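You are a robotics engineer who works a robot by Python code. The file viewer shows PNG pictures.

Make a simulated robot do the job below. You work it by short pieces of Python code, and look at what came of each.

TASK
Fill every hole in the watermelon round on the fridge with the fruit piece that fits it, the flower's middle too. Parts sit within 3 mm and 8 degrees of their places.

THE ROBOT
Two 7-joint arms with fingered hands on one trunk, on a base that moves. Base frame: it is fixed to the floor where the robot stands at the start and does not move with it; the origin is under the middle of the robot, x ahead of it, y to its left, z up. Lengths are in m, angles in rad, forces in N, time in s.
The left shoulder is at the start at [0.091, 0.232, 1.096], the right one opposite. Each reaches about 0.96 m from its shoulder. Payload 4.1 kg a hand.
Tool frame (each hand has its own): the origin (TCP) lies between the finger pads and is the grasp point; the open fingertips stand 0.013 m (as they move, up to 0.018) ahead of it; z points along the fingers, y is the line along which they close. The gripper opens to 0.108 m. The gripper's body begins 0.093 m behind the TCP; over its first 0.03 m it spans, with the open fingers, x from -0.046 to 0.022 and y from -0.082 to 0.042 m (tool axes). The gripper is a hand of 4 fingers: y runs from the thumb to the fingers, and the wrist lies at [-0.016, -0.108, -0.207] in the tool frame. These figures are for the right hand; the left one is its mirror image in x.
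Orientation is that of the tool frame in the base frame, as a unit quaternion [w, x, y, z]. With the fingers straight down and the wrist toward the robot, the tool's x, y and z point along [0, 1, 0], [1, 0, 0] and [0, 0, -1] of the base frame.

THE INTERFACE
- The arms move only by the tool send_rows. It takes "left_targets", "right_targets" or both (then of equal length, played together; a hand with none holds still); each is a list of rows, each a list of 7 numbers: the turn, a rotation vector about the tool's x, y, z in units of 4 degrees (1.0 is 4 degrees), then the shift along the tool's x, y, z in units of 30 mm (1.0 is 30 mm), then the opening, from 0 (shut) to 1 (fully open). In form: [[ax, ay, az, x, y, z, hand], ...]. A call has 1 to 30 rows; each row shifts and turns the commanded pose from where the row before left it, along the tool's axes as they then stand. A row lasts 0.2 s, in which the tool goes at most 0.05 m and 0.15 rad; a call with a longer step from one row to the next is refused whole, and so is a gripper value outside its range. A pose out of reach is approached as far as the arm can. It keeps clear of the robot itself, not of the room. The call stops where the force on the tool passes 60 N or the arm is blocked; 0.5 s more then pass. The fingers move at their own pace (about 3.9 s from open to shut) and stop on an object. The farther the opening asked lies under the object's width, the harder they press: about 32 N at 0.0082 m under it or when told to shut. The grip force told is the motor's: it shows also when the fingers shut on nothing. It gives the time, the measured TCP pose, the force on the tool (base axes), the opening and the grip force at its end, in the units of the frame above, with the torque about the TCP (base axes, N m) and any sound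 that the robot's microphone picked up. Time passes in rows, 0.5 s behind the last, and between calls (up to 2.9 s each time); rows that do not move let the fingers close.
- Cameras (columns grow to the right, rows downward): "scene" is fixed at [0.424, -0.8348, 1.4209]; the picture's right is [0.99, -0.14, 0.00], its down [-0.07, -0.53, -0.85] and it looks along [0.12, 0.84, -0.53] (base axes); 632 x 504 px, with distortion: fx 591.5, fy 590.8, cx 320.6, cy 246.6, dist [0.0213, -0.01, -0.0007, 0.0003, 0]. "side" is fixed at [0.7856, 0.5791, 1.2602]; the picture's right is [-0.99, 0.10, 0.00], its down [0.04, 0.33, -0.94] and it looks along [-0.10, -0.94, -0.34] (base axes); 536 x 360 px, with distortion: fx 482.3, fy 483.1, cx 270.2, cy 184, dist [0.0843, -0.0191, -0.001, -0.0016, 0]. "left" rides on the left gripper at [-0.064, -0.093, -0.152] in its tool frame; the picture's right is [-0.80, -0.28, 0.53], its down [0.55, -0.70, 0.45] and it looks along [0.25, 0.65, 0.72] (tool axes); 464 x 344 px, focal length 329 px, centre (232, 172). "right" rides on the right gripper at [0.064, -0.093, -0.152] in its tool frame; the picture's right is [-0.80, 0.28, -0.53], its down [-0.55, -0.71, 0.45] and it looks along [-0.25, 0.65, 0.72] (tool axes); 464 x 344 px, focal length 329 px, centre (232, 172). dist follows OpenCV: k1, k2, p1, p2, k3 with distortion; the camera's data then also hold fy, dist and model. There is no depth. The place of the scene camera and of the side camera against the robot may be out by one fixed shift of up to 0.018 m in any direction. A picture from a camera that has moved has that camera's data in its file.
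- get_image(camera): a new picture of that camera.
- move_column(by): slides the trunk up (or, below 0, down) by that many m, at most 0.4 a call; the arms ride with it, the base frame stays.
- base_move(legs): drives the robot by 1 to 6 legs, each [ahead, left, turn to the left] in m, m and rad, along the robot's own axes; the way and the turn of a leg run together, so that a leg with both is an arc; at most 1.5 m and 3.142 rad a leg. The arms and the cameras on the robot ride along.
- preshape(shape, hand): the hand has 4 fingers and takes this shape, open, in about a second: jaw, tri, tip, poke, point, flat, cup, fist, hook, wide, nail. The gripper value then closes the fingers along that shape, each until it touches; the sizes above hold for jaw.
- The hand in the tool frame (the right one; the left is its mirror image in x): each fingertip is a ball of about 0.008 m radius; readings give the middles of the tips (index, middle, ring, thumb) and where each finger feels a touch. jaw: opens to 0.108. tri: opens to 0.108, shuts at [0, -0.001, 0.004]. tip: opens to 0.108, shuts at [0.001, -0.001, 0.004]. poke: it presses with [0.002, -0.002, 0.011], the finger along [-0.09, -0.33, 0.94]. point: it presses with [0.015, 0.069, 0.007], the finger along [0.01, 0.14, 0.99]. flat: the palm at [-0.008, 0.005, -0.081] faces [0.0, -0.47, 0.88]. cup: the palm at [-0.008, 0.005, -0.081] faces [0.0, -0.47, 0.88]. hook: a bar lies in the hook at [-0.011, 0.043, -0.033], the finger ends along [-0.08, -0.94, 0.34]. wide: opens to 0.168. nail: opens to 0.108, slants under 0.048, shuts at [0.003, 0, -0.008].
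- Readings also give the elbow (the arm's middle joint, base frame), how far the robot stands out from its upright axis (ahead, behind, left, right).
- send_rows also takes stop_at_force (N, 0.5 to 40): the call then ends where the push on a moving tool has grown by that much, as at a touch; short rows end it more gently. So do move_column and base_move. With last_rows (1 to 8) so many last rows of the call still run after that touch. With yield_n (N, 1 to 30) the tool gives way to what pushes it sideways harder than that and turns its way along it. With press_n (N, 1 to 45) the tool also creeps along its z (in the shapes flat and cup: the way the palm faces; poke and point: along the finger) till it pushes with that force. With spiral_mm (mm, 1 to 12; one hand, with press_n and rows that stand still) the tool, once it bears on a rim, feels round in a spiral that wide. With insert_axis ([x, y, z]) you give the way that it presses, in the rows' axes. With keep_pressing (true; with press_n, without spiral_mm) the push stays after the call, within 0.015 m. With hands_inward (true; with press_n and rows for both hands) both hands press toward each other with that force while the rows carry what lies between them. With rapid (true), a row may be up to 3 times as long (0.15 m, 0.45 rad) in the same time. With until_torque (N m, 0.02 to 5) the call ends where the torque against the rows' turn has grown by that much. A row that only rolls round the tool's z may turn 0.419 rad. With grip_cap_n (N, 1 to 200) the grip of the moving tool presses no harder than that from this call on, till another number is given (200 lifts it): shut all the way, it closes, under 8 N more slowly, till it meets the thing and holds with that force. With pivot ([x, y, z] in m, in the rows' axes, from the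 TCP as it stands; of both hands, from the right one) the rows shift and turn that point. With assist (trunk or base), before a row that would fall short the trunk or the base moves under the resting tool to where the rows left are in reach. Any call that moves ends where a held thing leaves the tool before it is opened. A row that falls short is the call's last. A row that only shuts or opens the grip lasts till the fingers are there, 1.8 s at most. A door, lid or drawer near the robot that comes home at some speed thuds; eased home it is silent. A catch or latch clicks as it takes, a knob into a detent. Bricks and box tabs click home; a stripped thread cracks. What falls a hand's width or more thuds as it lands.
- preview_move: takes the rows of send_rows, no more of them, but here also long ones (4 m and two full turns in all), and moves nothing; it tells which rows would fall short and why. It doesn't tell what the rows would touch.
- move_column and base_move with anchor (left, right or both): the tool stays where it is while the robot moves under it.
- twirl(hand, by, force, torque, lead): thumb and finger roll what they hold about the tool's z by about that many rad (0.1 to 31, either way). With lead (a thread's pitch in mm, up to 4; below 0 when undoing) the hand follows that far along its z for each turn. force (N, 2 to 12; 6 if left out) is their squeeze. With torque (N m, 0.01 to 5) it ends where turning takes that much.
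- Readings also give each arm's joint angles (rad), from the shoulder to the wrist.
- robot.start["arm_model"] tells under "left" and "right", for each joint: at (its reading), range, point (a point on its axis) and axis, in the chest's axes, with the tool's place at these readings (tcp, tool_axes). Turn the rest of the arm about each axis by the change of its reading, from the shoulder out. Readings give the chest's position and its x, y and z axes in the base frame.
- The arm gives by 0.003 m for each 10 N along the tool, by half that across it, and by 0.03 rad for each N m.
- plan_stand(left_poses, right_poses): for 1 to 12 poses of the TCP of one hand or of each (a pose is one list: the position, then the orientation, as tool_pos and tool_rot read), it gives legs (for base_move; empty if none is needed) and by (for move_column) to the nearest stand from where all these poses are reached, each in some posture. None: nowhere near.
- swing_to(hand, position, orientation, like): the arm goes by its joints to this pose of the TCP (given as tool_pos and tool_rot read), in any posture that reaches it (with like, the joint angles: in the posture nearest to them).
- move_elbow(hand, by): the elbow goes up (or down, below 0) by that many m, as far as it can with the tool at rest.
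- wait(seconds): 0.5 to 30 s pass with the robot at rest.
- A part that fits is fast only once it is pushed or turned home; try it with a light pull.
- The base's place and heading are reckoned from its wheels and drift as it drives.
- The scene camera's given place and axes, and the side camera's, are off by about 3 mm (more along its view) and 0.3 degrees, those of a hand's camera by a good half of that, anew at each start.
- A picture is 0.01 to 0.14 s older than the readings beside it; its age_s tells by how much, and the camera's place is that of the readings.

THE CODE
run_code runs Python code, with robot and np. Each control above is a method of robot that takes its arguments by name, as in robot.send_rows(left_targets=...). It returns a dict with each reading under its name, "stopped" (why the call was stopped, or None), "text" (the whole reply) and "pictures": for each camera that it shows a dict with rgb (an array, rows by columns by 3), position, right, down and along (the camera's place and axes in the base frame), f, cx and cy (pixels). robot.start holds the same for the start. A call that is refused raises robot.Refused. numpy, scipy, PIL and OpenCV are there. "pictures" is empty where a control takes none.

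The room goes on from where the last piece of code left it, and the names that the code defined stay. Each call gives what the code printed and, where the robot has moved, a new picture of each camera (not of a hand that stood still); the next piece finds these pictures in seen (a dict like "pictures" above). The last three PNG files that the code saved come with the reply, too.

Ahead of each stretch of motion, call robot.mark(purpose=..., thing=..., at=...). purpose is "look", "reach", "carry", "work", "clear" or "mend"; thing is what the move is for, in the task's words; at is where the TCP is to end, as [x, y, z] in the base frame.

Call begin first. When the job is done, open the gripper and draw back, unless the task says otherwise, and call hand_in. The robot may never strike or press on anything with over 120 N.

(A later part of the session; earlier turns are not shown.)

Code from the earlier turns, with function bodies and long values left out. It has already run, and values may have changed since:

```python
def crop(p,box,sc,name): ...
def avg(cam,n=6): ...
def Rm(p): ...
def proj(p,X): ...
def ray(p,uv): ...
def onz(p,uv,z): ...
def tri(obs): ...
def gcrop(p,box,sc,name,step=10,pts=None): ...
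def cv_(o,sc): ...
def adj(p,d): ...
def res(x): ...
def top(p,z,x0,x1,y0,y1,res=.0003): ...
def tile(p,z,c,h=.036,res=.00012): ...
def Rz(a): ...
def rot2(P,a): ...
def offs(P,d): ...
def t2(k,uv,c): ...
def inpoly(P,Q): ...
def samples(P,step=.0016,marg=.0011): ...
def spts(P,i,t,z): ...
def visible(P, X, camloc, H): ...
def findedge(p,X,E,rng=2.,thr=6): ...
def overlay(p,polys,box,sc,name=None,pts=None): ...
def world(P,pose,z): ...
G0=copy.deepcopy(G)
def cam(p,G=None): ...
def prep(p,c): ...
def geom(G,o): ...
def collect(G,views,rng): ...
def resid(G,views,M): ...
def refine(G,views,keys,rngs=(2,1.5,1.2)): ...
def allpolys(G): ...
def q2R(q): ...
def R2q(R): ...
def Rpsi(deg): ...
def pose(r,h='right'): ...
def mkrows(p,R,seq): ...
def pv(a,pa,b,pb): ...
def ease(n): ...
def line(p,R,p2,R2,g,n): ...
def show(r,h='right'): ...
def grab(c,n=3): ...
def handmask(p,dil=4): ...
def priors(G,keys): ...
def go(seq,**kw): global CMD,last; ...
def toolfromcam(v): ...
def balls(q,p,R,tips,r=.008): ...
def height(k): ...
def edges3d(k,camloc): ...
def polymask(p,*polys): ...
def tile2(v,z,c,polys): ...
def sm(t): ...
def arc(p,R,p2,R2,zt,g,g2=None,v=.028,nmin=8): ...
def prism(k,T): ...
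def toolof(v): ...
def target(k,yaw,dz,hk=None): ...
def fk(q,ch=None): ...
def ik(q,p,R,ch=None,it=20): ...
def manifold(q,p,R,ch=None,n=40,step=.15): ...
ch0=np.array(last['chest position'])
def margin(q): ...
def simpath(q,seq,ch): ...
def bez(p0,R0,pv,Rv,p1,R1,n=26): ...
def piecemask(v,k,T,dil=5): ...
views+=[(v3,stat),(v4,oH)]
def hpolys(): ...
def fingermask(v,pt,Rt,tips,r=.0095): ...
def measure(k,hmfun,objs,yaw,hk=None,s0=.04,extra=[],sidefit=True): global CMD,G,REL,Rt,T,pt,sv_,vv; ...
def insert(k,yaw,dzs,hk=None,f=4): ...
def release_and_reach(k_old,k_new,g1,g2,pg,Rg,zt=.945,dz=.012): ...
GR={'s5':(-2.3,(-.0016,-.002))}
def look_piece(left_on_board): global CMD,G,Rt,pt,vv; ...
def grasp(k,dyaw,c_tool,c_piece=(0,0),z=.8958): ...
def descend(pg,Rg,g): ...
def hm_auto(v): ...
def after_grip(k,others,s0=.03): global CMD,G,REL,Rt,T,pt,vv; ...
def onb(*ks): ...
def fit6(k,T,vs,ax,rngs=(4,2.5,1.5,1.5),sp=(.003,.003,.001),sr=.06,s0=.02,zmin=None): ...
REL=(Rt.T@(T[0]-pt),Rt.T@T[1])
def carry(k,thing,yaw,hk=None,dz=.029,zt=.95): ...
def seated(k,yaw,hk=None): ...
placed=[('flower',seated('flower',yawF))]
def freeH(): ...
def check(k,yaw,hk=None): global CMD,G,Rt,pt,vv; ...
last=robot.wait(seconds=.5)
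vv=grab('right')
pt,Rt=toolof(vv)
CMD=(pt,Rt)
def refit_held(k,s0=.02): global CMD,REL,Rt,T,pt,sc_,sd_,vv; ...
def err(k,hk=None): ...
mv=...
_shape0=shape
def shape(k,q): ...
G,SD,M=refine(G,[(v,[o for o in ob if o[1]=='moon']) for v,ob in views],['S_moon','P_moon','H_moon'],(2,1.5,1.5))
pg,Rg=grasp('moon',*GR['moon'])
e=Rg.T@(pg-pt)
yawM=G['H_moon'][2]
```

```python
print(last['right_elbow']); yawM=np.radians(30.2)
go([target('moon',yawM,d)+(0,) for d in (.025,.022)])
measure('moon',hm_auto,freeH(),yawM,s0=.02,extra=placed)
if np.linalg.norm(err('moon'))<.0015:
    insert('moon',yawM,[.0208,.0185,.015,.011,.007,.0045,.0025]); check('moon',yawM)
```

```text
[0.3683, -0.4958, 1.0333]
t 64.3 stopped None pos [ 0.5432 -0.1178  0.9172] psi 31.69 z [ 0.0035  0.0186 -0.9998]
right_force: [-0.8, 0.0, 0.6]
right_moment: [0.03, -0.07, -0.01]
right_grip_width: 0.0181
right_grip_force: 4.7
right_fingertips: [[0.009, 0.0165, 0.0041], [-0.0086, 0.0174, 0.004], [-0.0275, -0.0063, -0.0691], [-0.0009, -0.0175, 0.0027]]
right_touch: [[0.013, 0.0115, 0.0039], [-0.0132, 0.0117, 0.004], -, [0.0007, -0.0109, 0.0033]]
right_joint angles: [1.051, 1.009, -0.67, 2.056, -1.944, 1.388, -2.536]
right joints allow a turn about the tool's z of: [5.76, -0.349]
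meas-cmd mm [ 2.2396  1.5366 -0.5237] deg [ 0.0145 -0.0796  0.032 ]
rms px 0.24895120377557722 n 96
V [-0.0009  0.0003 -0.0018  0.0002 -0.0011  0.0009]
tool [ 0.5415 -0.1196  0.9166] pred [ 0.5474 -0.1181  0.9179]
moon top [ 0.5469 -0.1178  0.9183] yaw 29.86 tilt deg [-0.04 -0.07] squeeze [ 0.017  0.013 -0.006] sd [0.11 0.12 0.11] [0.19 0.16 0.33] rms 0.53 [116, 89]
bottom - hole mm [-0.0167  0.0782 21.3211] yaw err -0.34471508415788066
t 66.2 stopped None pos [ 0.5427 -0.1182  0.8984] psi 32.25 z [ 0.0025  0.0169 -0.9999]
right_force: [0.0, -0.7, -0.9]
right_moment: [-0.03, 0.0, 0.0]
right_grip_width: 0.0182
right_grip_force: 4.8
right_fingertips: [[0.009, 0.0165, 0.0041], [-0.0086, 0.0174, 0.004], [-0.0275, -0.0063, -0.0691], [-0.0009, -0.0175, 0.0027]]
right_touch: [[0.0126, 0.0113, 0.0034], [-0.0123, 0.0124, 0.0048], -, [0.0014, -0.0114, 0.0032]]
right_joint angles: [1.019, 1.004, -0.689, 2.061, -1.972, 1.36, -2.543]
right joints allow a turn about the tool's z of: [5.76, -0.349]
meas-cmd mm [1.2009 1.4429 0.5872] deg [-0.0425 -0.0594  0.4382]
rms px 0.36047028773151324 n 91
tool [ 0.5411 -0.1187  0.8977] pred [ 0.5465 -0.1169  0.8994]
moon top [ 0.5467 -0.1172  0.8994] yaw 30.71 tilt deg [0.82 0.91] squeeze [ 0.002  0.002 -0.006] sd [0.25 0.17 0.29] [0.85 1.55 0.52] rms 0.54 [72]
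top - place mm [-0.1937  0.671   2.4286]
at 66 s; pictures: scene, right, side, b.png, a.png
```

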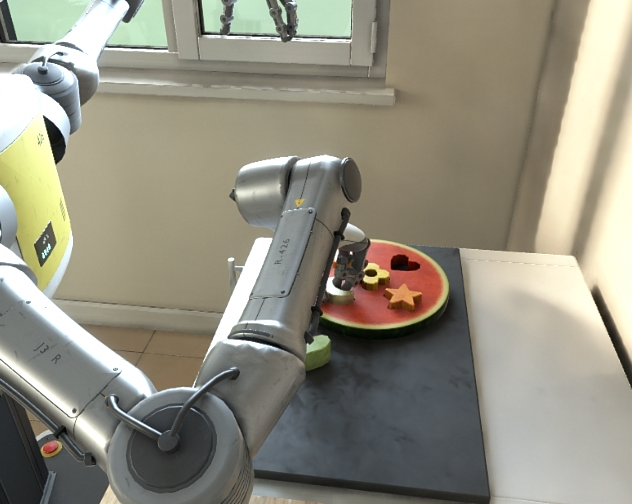

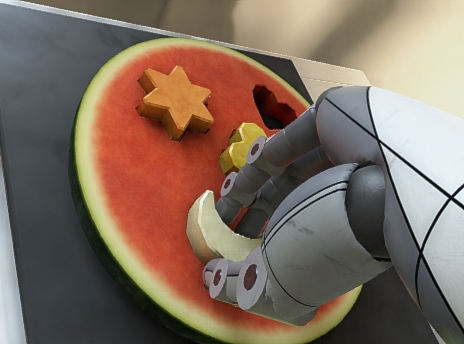

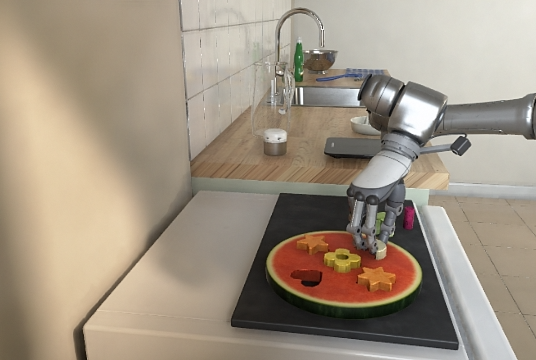

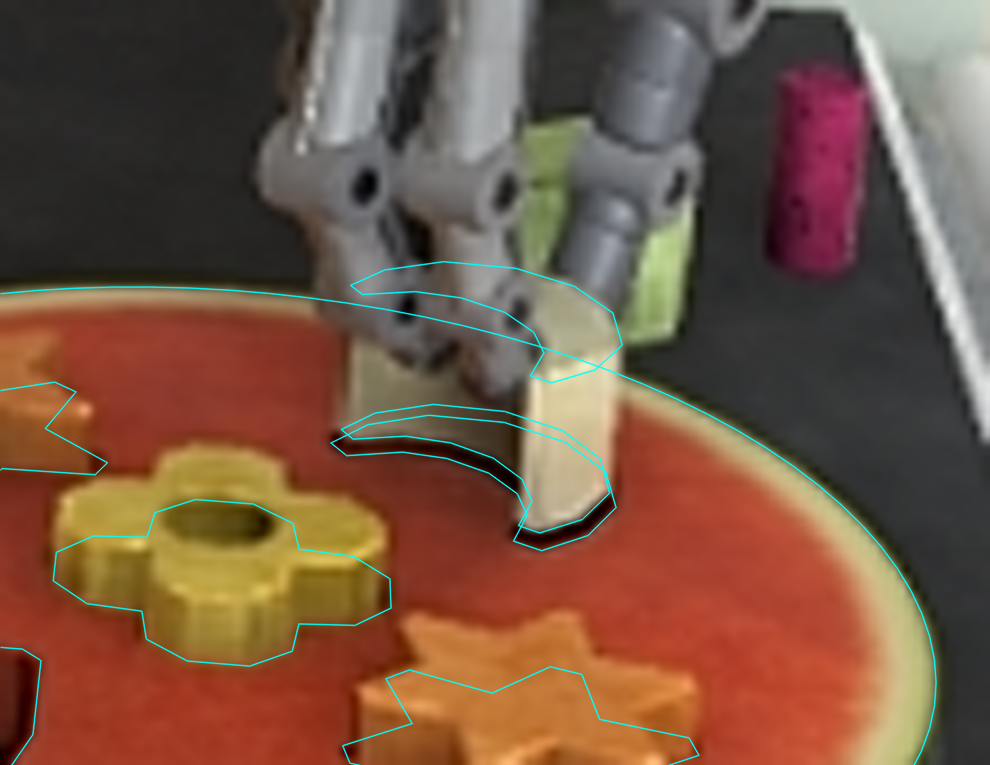

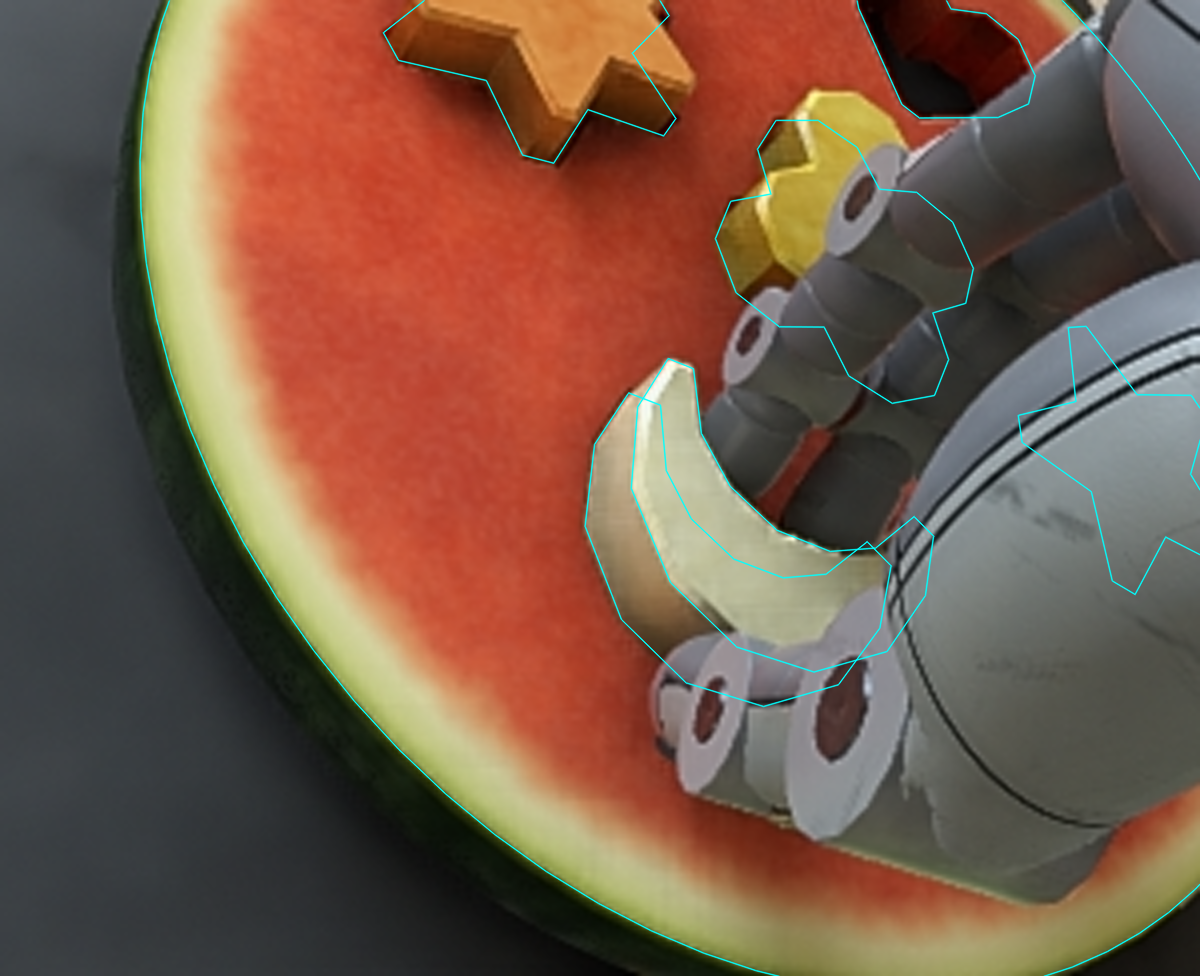

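```python
placed.append(('moon',seated('moon',yawM)))
GR['heart']=(-90-2.2,(-.0018,0),(.0045,.0008))
pg,Rg=grasp('heart',*GR['heart']); yawH=G['H_heart'][2]
dR=Rz(yawH-G['P_heart'][2]); ph=np.r_[G['H_heart'][:2],.002]+dR@(pg-np.r_[G['P_heart'][:2],0]); Rh=dR@Rg
pp_=np.r_[G['P_peg'][:2],.906]; pf_=np.r_[G['H_flower'][:2],.908]
up=np.array([0,0,.045])
way=[(CMD[0]+up,CMD[1],.58),(pg+up,Rg,.58),(pg,Rg,.58),(pg+up,Rg,.58),(ph+up,Rh,.58),(ph,Rh,.58),(ph+up,Rh,.58),(pp_+up,Rpsi(10),.3),(pp_,Rpsi(10),.3),(pp_+up,Rpsi(10),.3),(pf_+up,Rpsi(10),.3),(pf_,Rpsi(10),.3)]
t=robot.preview_move(right_targets=mkrows(*CMD,way))['text']; print(t)
q=np.array(last['right_joint angles']); a_=CMD
for w_ in way:
    q,m,j,mx,sv=simpath(q,line(a_[0],a_[1],w_[0],w_[1],0,10),ch0); a_=w_; print(q.round(2),round(m,2),j,fk(q)[3][3])
```

```text
every row is in reach
right fingertips at the last pose, as now bent (base frame): [[0.626, -0.069, 0.904], [0.629, -0.087, 0.905], [0.609, -0.108, 0.978], [0.593, -0.085, 0.905]]
[ 1.09  1.02 -0.65  2.03 -1.89  1.41 -2.56] 0.45 7 [ 0.369  -0.4933  1.0427]
[ 1.16  1.07 -0.69  2.23 -2.07  2.05 -1.5 ] -0.04 6 [ 0.3649 -0.5007  1.0721]
[ 1.08  1.06 -0.74  2.26 -2.16  2.   -1.48] -0.04 6 [ 0.3589 -0.5042  1.0468]
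[ 1.16  1.07 -0.69  2.23 -2.07  2.05 -1.5 ] -0.04 6 [ 0.3649 -0.5006  1.0721]
[ 1.49  0.41 -0.9   1.23 -2.39  2.17 -1.29] -0.2 6 [ 0.4763 -0.248   1.0874]
[ 1.43  0.39 -0.93  1.24 -2.42  2.13 -1.26] -0.17 6 [ 0.4749 -0.2506  1.0599]
[ 1.49  0.41 -0.9   1.23 -2.39  2.17 -1.29] -0.17 6 [ 0.4763 -0.248   1.0874]
[ 0.9   1.46 -0.46  2.38 -1.8   1.44 -2.17] -0.17 6 [ 0.2364 -0.5866  1.1051]
[ 0.81  1.43 -0.51  2.42 -1.92  1.39 -2.14] 0.09 4 [ 0.2329 -0.5888  1.0836]
[ 0.9   1.46 -0.46  2.38 -1.8   1.44 -2.17] 0.1 4 [ 0.2364 -0.5866  1.1051]
[ 1.27  0.83 -0.77  1.84 -2.11  1.61 -2.21] 0.15 4 [ 0.4239 -0.4226  1.0644]
[ 1.2   0.83 -0.81  1.87 -2.17  1.55 -2.19] 0.4 6 [ 0.4187 -0.4268  1.0389]
at 66 s; pictures: scene, side
```

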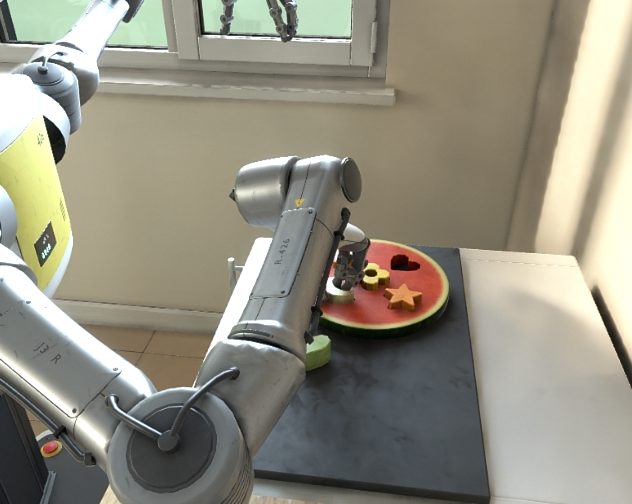

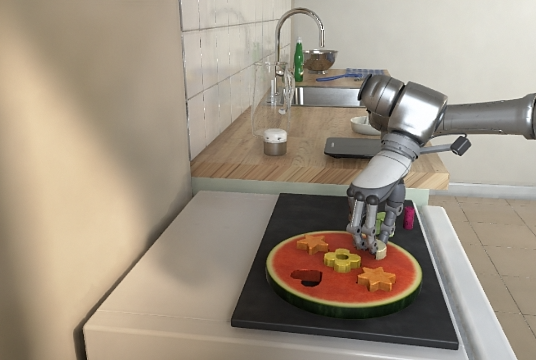

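```python
release_and_reach('moon piece','heart piece',.28,.58,pg,Rg,zt=.937,dz=.018)
look_piece(['heart'])
print('to go (tool mm)',Rg.T@(pg-pt)*1e3)
```

```text
every row is in reach
t 68.0 stopped None pos [ 0.5428 -0.1179  0.8997] psi 32.25 z [ 0.0025  0.0169 -0.9999]
right_force: [-0.4, 0.2, 0.9]
right_moment: [-0.01, -0.04, 0.0]
right_grip_width: 0.0277
right_grip_force: 0.0
right_fingertips: [[0.0098, 0.0224, 0.0058], [-0.0095, 0.0228, 0.0037], [-0.0277, -0.0075, -0.0598], [-0.0018, -0.0248, 0.004]]
right_joint angles: [1.023, 1.004, -0.688, 2.061, -1.97, 1.361, -2.543]
right joints allow a turn about the tool's z of: [5.76, -0.349]
meas-cmd mm [1.7357 0.7782 0.9607] deg [-0.1015 -0.0601  0.3143]
t 71.2 stopped None pos [ 0.5013 -0.2173  0.9132] psi -29.74 z [ 0.0072 -0.0004 -1.    ]
right_force: [-0.1, 0.4, -0.2]
right_moment: [0.0, 0.03, 0.05]
right_grip_width: 0.06
right_grip_force: 0.1
right_fingertips: [[0.01, 0.0394, 0.0052], [-0.0094, 0.0391, 0.0041], [-0.0277, -0.0075, -0.0598], [-0.0043, -0.0384, 0.0037]]
right_joint angles: [1.407, 1.185, -1.105, 2.26, -2.007, 1.792, -1.321]
right joints allow a turn about the tool's z of: [4.887, -1.222]
meas-cmd mm [1.3562 2.9823 0.2   ] deg [-0.0264 -0.4123  0.2119]
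rms px 0.18941160558393297 n 86
V [ 0.0008 -0.0007  0.0008  0.0015  0.0015 -0.0001]
tool [ 0.5022 -0.2194  0.9141] psi -29.631973113876132 read [ 0.5013 -0.2173  0.9132]
to go (tool mm) [-1.8769 -1.5485 19.1213]
at 71 s; pictures: scene, right, side, a.png
```

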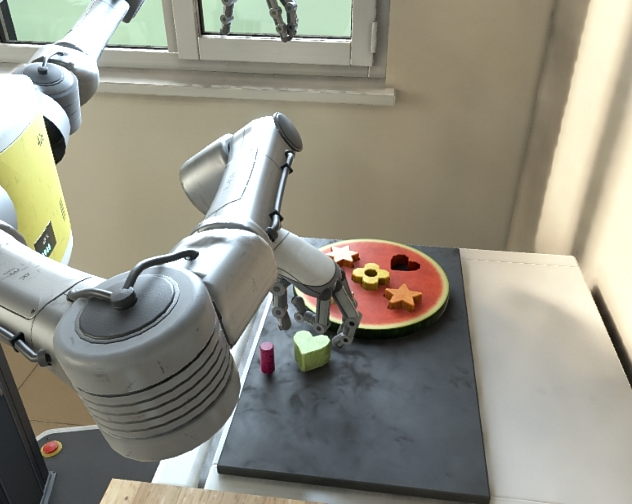

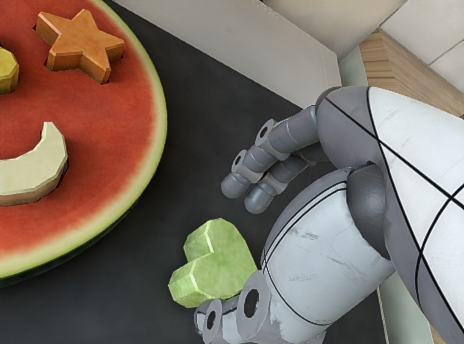

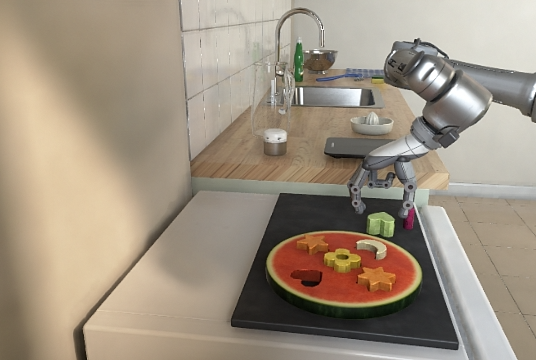

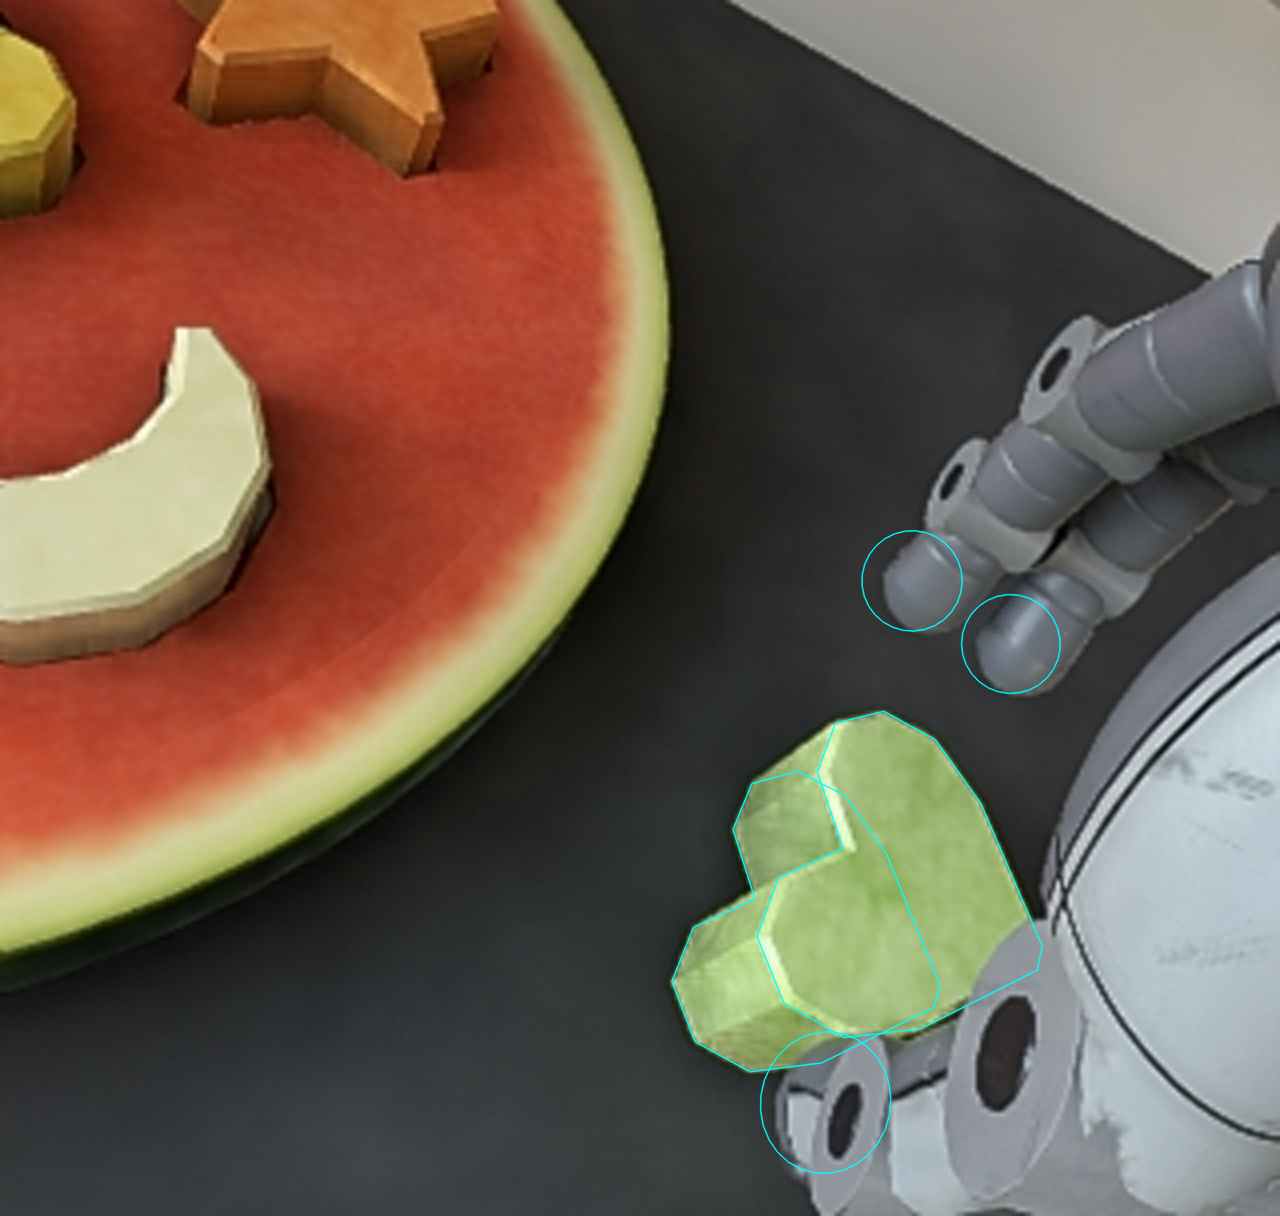

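```python
descend(pg,Rg,.58); look_piece(['heart']); e=Rg.T@(pg-pt); print('to go (tool mm)',e*1e3)
if abs(e[0])<.0012 and np.abs(e).max()<.0015:
    go([(pt,Rt,0)]*2,grip_cap_n=8)
    T=(np.r_[G['P_heart'][:2],G['z'][2]],Rz(G['P_heart'][2]))
    refit_held('heart',.03)
```

```text
t 72.1 stopped None pos [ 0.4985 -0.2206  0.8954] psi -30.16 z [-0.0035 -0.002  -1.    ]
right_force: [-0.7, -0.4, 0.3]
right_moment: [0.01, -0.02, -0.03]
right_grip_width: 0.06
right_grip_force: 0.0
right_fingertips: [[0.01, 0.0394, 0.0052], [-0.0094, 0.0391, 0.0041], [-0.0277, -0.0075, -0.0598], [-0.0043, -0.0384, 0.0037]]
right_joint angles: [1.375, 1.175, -1.124, 2.267, -2.039, 1.785, -1.3]
right joints allow a turn about the tool's z of: [4.887, -1.222]
meas-cmd mm [-1.4438 -0.3177  0.4   ] deg [-0.1146  0.1984 -0.2004]
rms px 0.21848636696423718 n 71
V [ 0.0007 -0.0006  0.0004  0.0007  0.0004 -0.0001]
tool [ 0.4999 -0.2211  0.8947] psi -30.20042249697686 read [ 0.4985 -0.2206  0.8954]
to go (tool mm) [ 0.7106 -0.3698 -0.3254]
t 73.8 stopped None pos [ 0.4985 -0.2205  0.8956] psi -30.16 z [-0.0035 -0.002  -1.    ]
right_force: [0.8, -0.3, 0.0]
right_mean force: [0.12, -0.03, 0.17]
right_moment: [-0.02, 0.0, -0.01]
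right_grip_width: 0.0433
right_grip_force: 8.2
right_fingertips: [[0.0092, 0.03, 0.0036], [-0.0086, 0.0281, 0.004], [-0.0271, -0.0071, -0.0662], [-0.0018, -0.0298, 0.0028]]
right_touch: [[0.0067, 0.0257, 0.0036], [-0.007, 0.0235, 0.0043], -, [-0.0035, -0.024, 0.003]]
right_joint angles: [1.375, 1.175, -1.124, 2.267, -2.039, 1.785, -1.3]
right joints allow a turn about the tool's z of: [4.887, -1.222]
meas-cmd mm [-1.4094  0.5827  0.9254] deg [0.0829 0.0484 0.0451]
heart top [ 0.4971 -0.227   0.8973] yaw 62.39 tilt deg [-0.87  0.22] squeeze [0.019 0.002 0.001] sd [0.07 0.07 0.07] [0.15 0.2  0.17] rms 0.58 [114, 129, 131]
rel [-0.0065  0.0006 -0.0023]
at 74 s; pictures: scene, right, side, a.png, b.png
```

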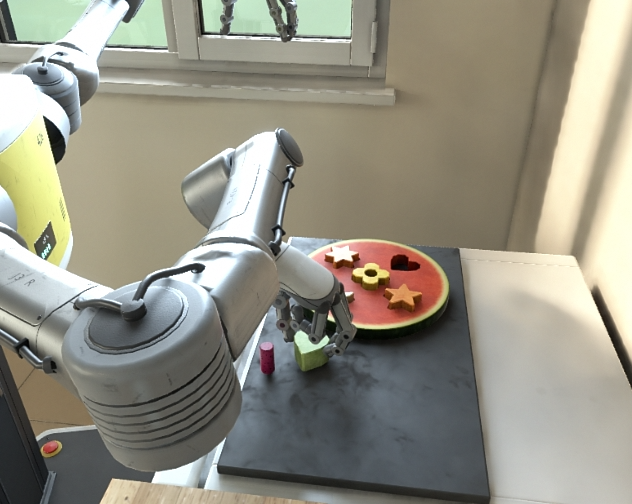

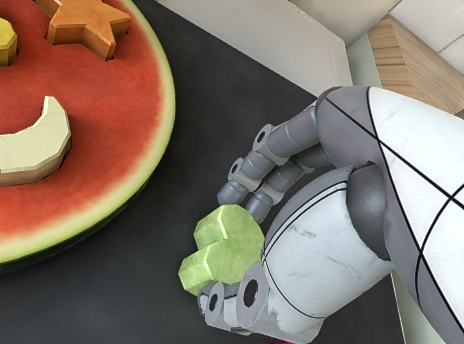

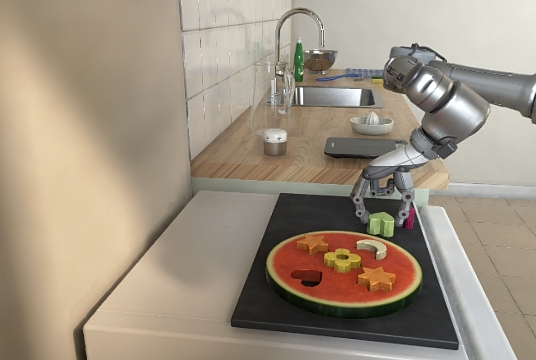

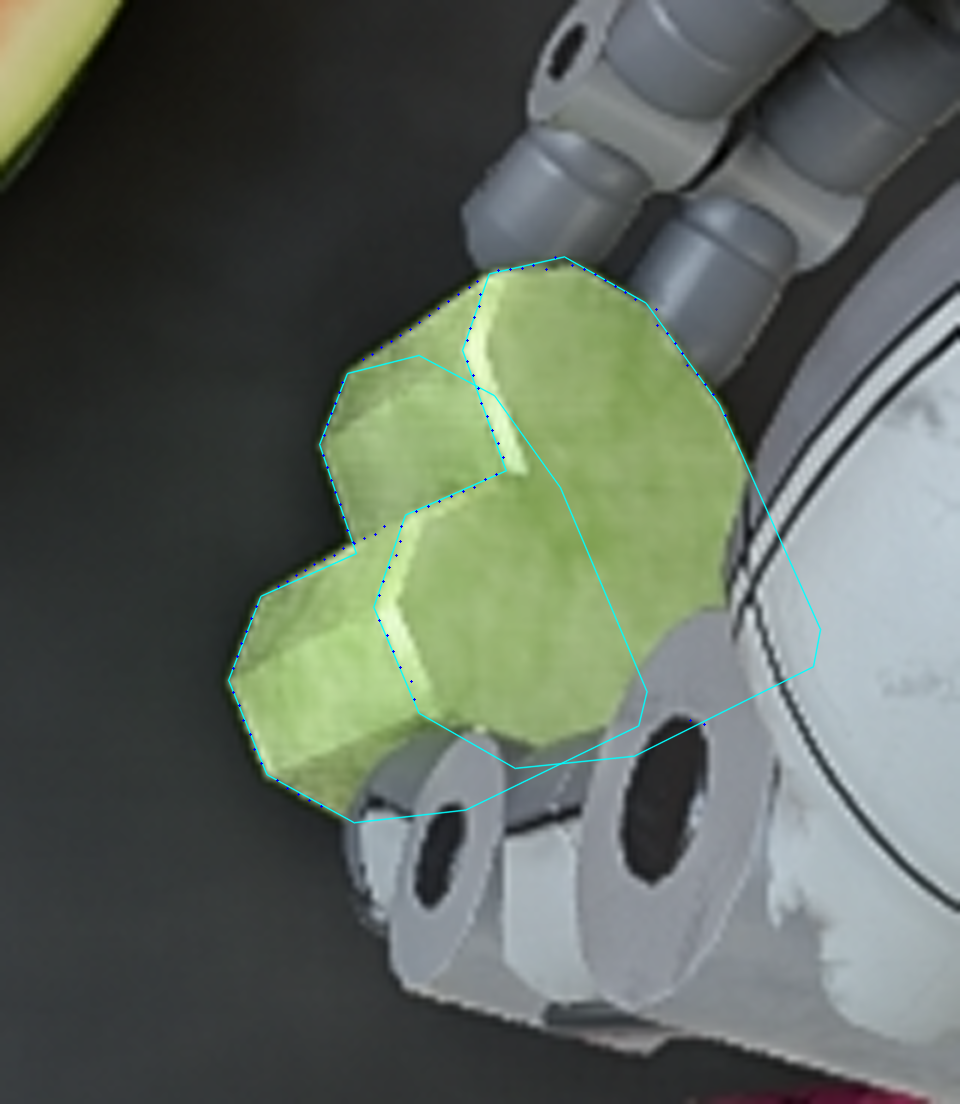

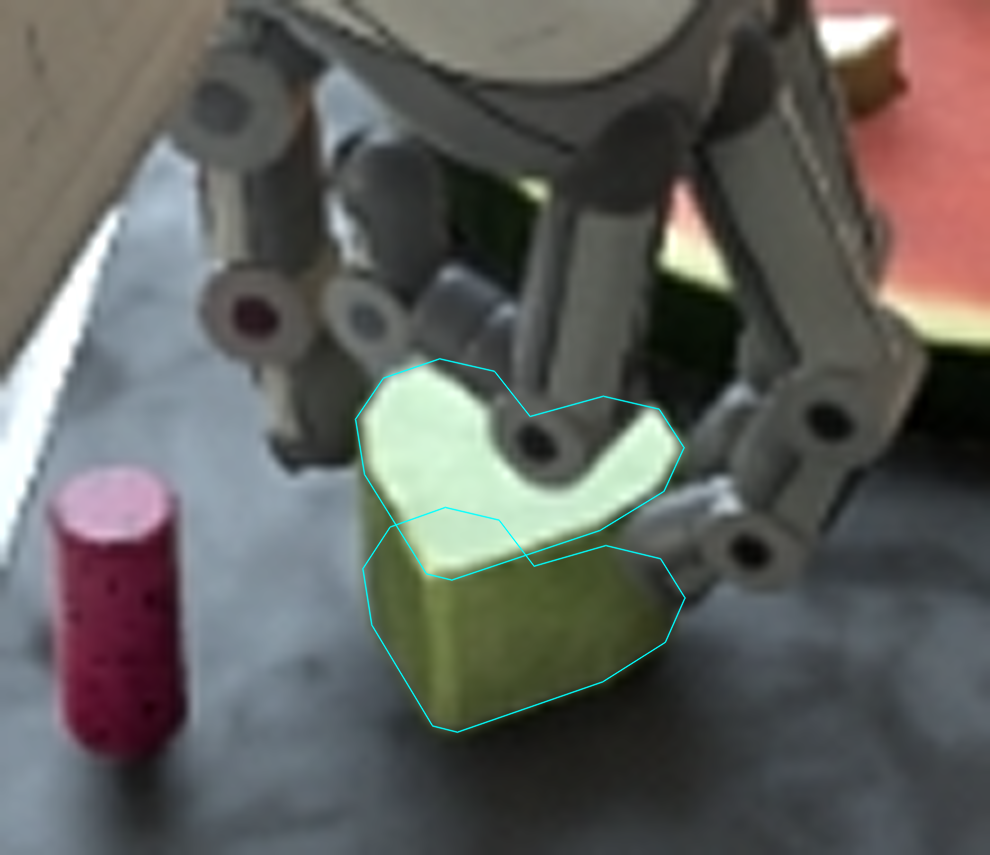

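```python
carry('heart','heart piece',yawH,dz=.031,zt=.95)
measure('heart',hm_auto,freeH(),yawH,s0=.02,extra=placed)
```

```text
t 77.7 stopped None pos [ 0.6762 -0.0404  0.925 ] psi -62.35 z [-0.0174  0.0122 -0.9998]
right_force: [1.1, 0.1, -0.9]
right_moment: [0.04, -0.01, 0.0]
right_grip_width: 0.0439
right_grip_force: 8.0
right_fingertips: [[0.0098, 0.0293, 0.0038], [-0.0086, 0.0281, 0.004], [-0.0265, -0.0049, -0.0706], [-0.0018, -0.0298, 0.0028]]
right_touch: [[0.0074, 0.0244, 0.0038], [-0.0071, 0.0239, 0.0041], -, [-0.0023, -0.0244, 0.003]]
right_joint angles: [1.806, 0.497, -1.55, 1.194, -1.763, 1.784, -1.07]
right joints allow a turn about the tool's z of: [1.047, -1.745]
meas-cmd mm [-1.1857  1.4856 -0.6424] deg [0.1461 0.1729 0.173 ]
rms px 0.34644592459637624 n 37
V [ 0.0005 -0.0011  0.0003  0.0015  0.0012  0.0003]
tool [ 0.6775 -0.0419  0.9257] pred [ 0.672  -0.0455  0.928 ]
heart top [ 0.672  -0.0462  0.9274] yaw 30.58 tilt deg [-0.64 -1.5 ] squeeze [ 0.01  -0.005  0.005] sd [0.09 0.2  0.2 ] [0.23 0.2  0.21] rms 0.62 [115, 99]
bottom - hole mm [ 0.4267  0.0509 30.425 ] yaw err 0.49587840233791486
at 78 s; pictures: scene, right, side, a.png, b.png
```

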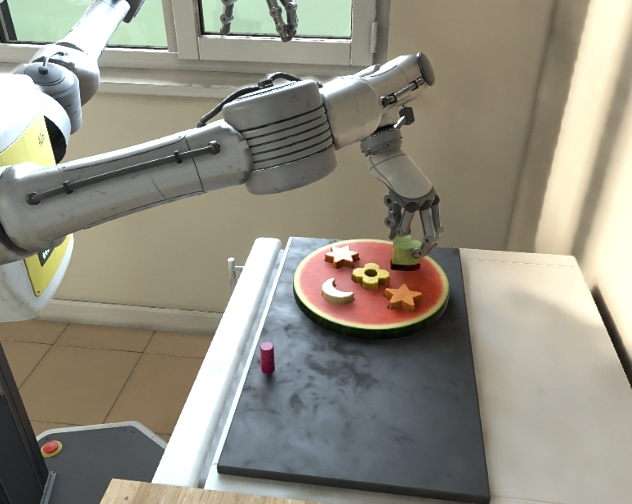

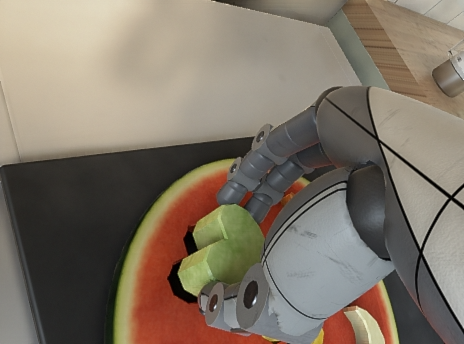

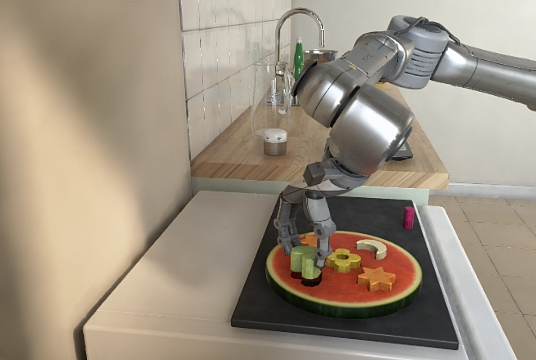

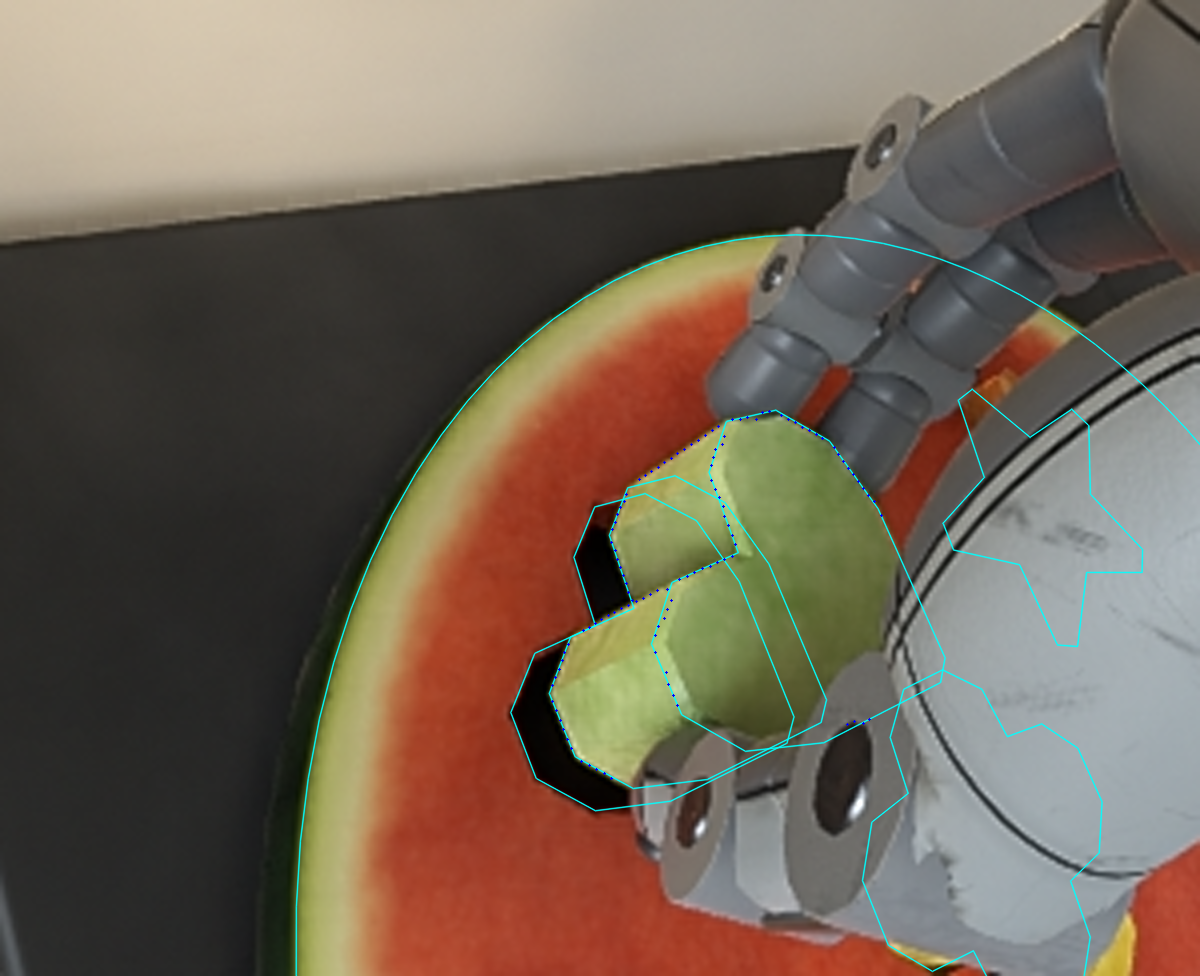

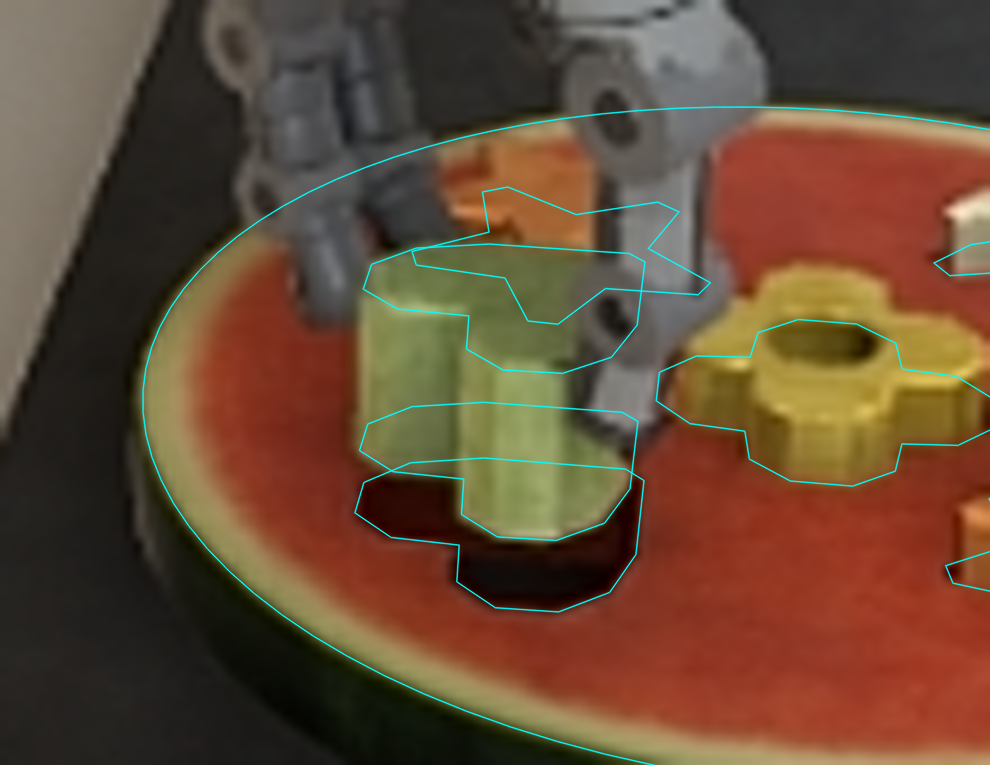

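```python
def three(k,hk=None,s0=.02):
    global T,REL
    w=dict(vv); w['mask']=hm_auto(vv); sc_=grab('scene',1); sc_['mask']=fingermask(sc_,pt,Rt,last['right_fingertips'])
    T,D=fit6(k,T,[w,sv_,sc_],Rt[:,1],s0=s0,rngs=(2,1.5,1.5)); REL=(Rt.T@(T[0]-pt),Rt.T@T[1]); print('err mm',err(k,hk)*1e3)
    u,v=proj(cam(sc_),T[0])[0].astype(int); overlay(cam(sc_),hpolys()+prism(k,T),(u-45,v-35,u+45,v+40),10,'c.png')
three('heart')
go([target('heart',yawH,d)+(0,) for d in (.026,.022)])
measure('heart',hm_auto,freeH(),yawH,s0=.02,extra=placed); three('heart')
if np.linalg.norm(err('heart'))<.0015:
    insert('heart',yawH,[.0208,.0185,.015,.011,.007,.0045,.0025]); check('heart',yawH)
```

```text
heart top [ 0.6722 -0.0464  0.9272] yaw 30.88 tilt deg [-0.62 -1.5 ] squeeze [0.009 0.002 0.01 ] sd [0.06 0.08 0.08] [0.22 0.2  0.19] rms 0.61 [118, 99, 104]
err mm [ 0.624  -0.1448]
t 78.6 stopped None pos [ 0.6768 -0.0391  0.9186] psi -63.18 z [-0.0239 -0.0119 -0.9996]
right_force: [-0.4, 0.2, 0.2]
right_moment: [-0.02, -0.01, 0.01]
right_grip_width: 0.0439
right_grip_force: 7.9
right_fingertips: [[0.0098, 0.0293, 0.0038], [-0.0086, 0.0281, 0.004], [-0.0265, -0.0049, -0.0706], [-0.0018, -0.0298, 0.0028]]
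right_touch: [[0.007, 0.0235, 0.0041], [-0.0067, 0.0237, 0.0044], -, [-0.0016, -0.0236, 0.0034]]
right_joint angles: [1.801, 0.473, -1.562, 1.171, -1.766, 1.798, -1.063]
right joints allow a turn about the tool's z of: [1.047, -1.745]
meas-cmd mm [-0.4204  2.0126  1.2803] deg [ 0.172  -0.1789  0.0278]
rms px 0.35492658830763696 n 23
V [ 0.0012 -0.001   0.0004  0.0025  0.0017 -0.0009]
tool [ 0.6767 -0.0403  0.9177] pred [ 0.6714 -0.0446  0.9193]
heart top [ 0.6713 -0.0433  0.9209] yaw 29.81 tilt deg [-0.25  0.31] squeeze [ 0.022 -0.002  0.003] sd [0.09 0.21 0.23] [0.21 0.2  0.21] rms 0.72 [114, 93]
bottom - hole mm [-0.5224  1.9837 23.9455] yaw err -0.2680109839159287
heart top [ 0.6715 -0.0442  0.9199] yaw 30.33 tilt deg [-0.26  0.16] squeeze [0.015 0.01  0.011] sd [0.07 0.08 0.1 ] [0.2 0.2 0.2] rms 0.79 [118, 92, 108]
err mm [-0.2662  1.2131]
t 80.5 stopped None pos [ 0.6777 -0.0414  0.8969] psi -63.18 z [-0.0317 -0.0137 -0.9994]
right_force: [0.7, -0.2, 2.3]
right_moment: [-0.05, -0.08, 0.02]
right_grip_width: 0.0432
right_grip_force: 8.2
right_fingertips: [[0.0098, 0.0293, 0.0038], [-0.0086, 0.0281, 0.004], [-0.0265, -0.0049, -0.0706], [-0.0018, -0.0298, 0.0028]]
right_touch: [[0.0111, 0.0274, 0.0074], [-0.0075, 0.023, 0.004], -, [-0.0024, -0.0241, 0.003]]
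right_joint angles: [1.775, 0.463, -1.574, 1.164, -1.777, 1.778, -1.058]
right joints allow a turn about the tool's z of: [1.047, -1.745]
meas-cmd mm [ 0.635   0.1773 -0.2765] deg [-0.1193  0.2754  0.2247]
rms px 0.8173654104154823 n 17
tool [ 0.6775 -0.0411  0.8973] pred [ 0.6724 -0.045   0.8996]
heart top [ 0.6722 -0.0448  0.8996] yaw 30.11 tilt deg [0.74 0.89] squeeze [ 0.026 -0.     0.005] sd [0.1  0.24 0.29] [1.03 0.6  0.32] rms 0.54 [70]
top - place mm [0.2257 0.728  2.6258]
at 81 s; pictures: scene, right, side, b.png, c.png, a.png
```

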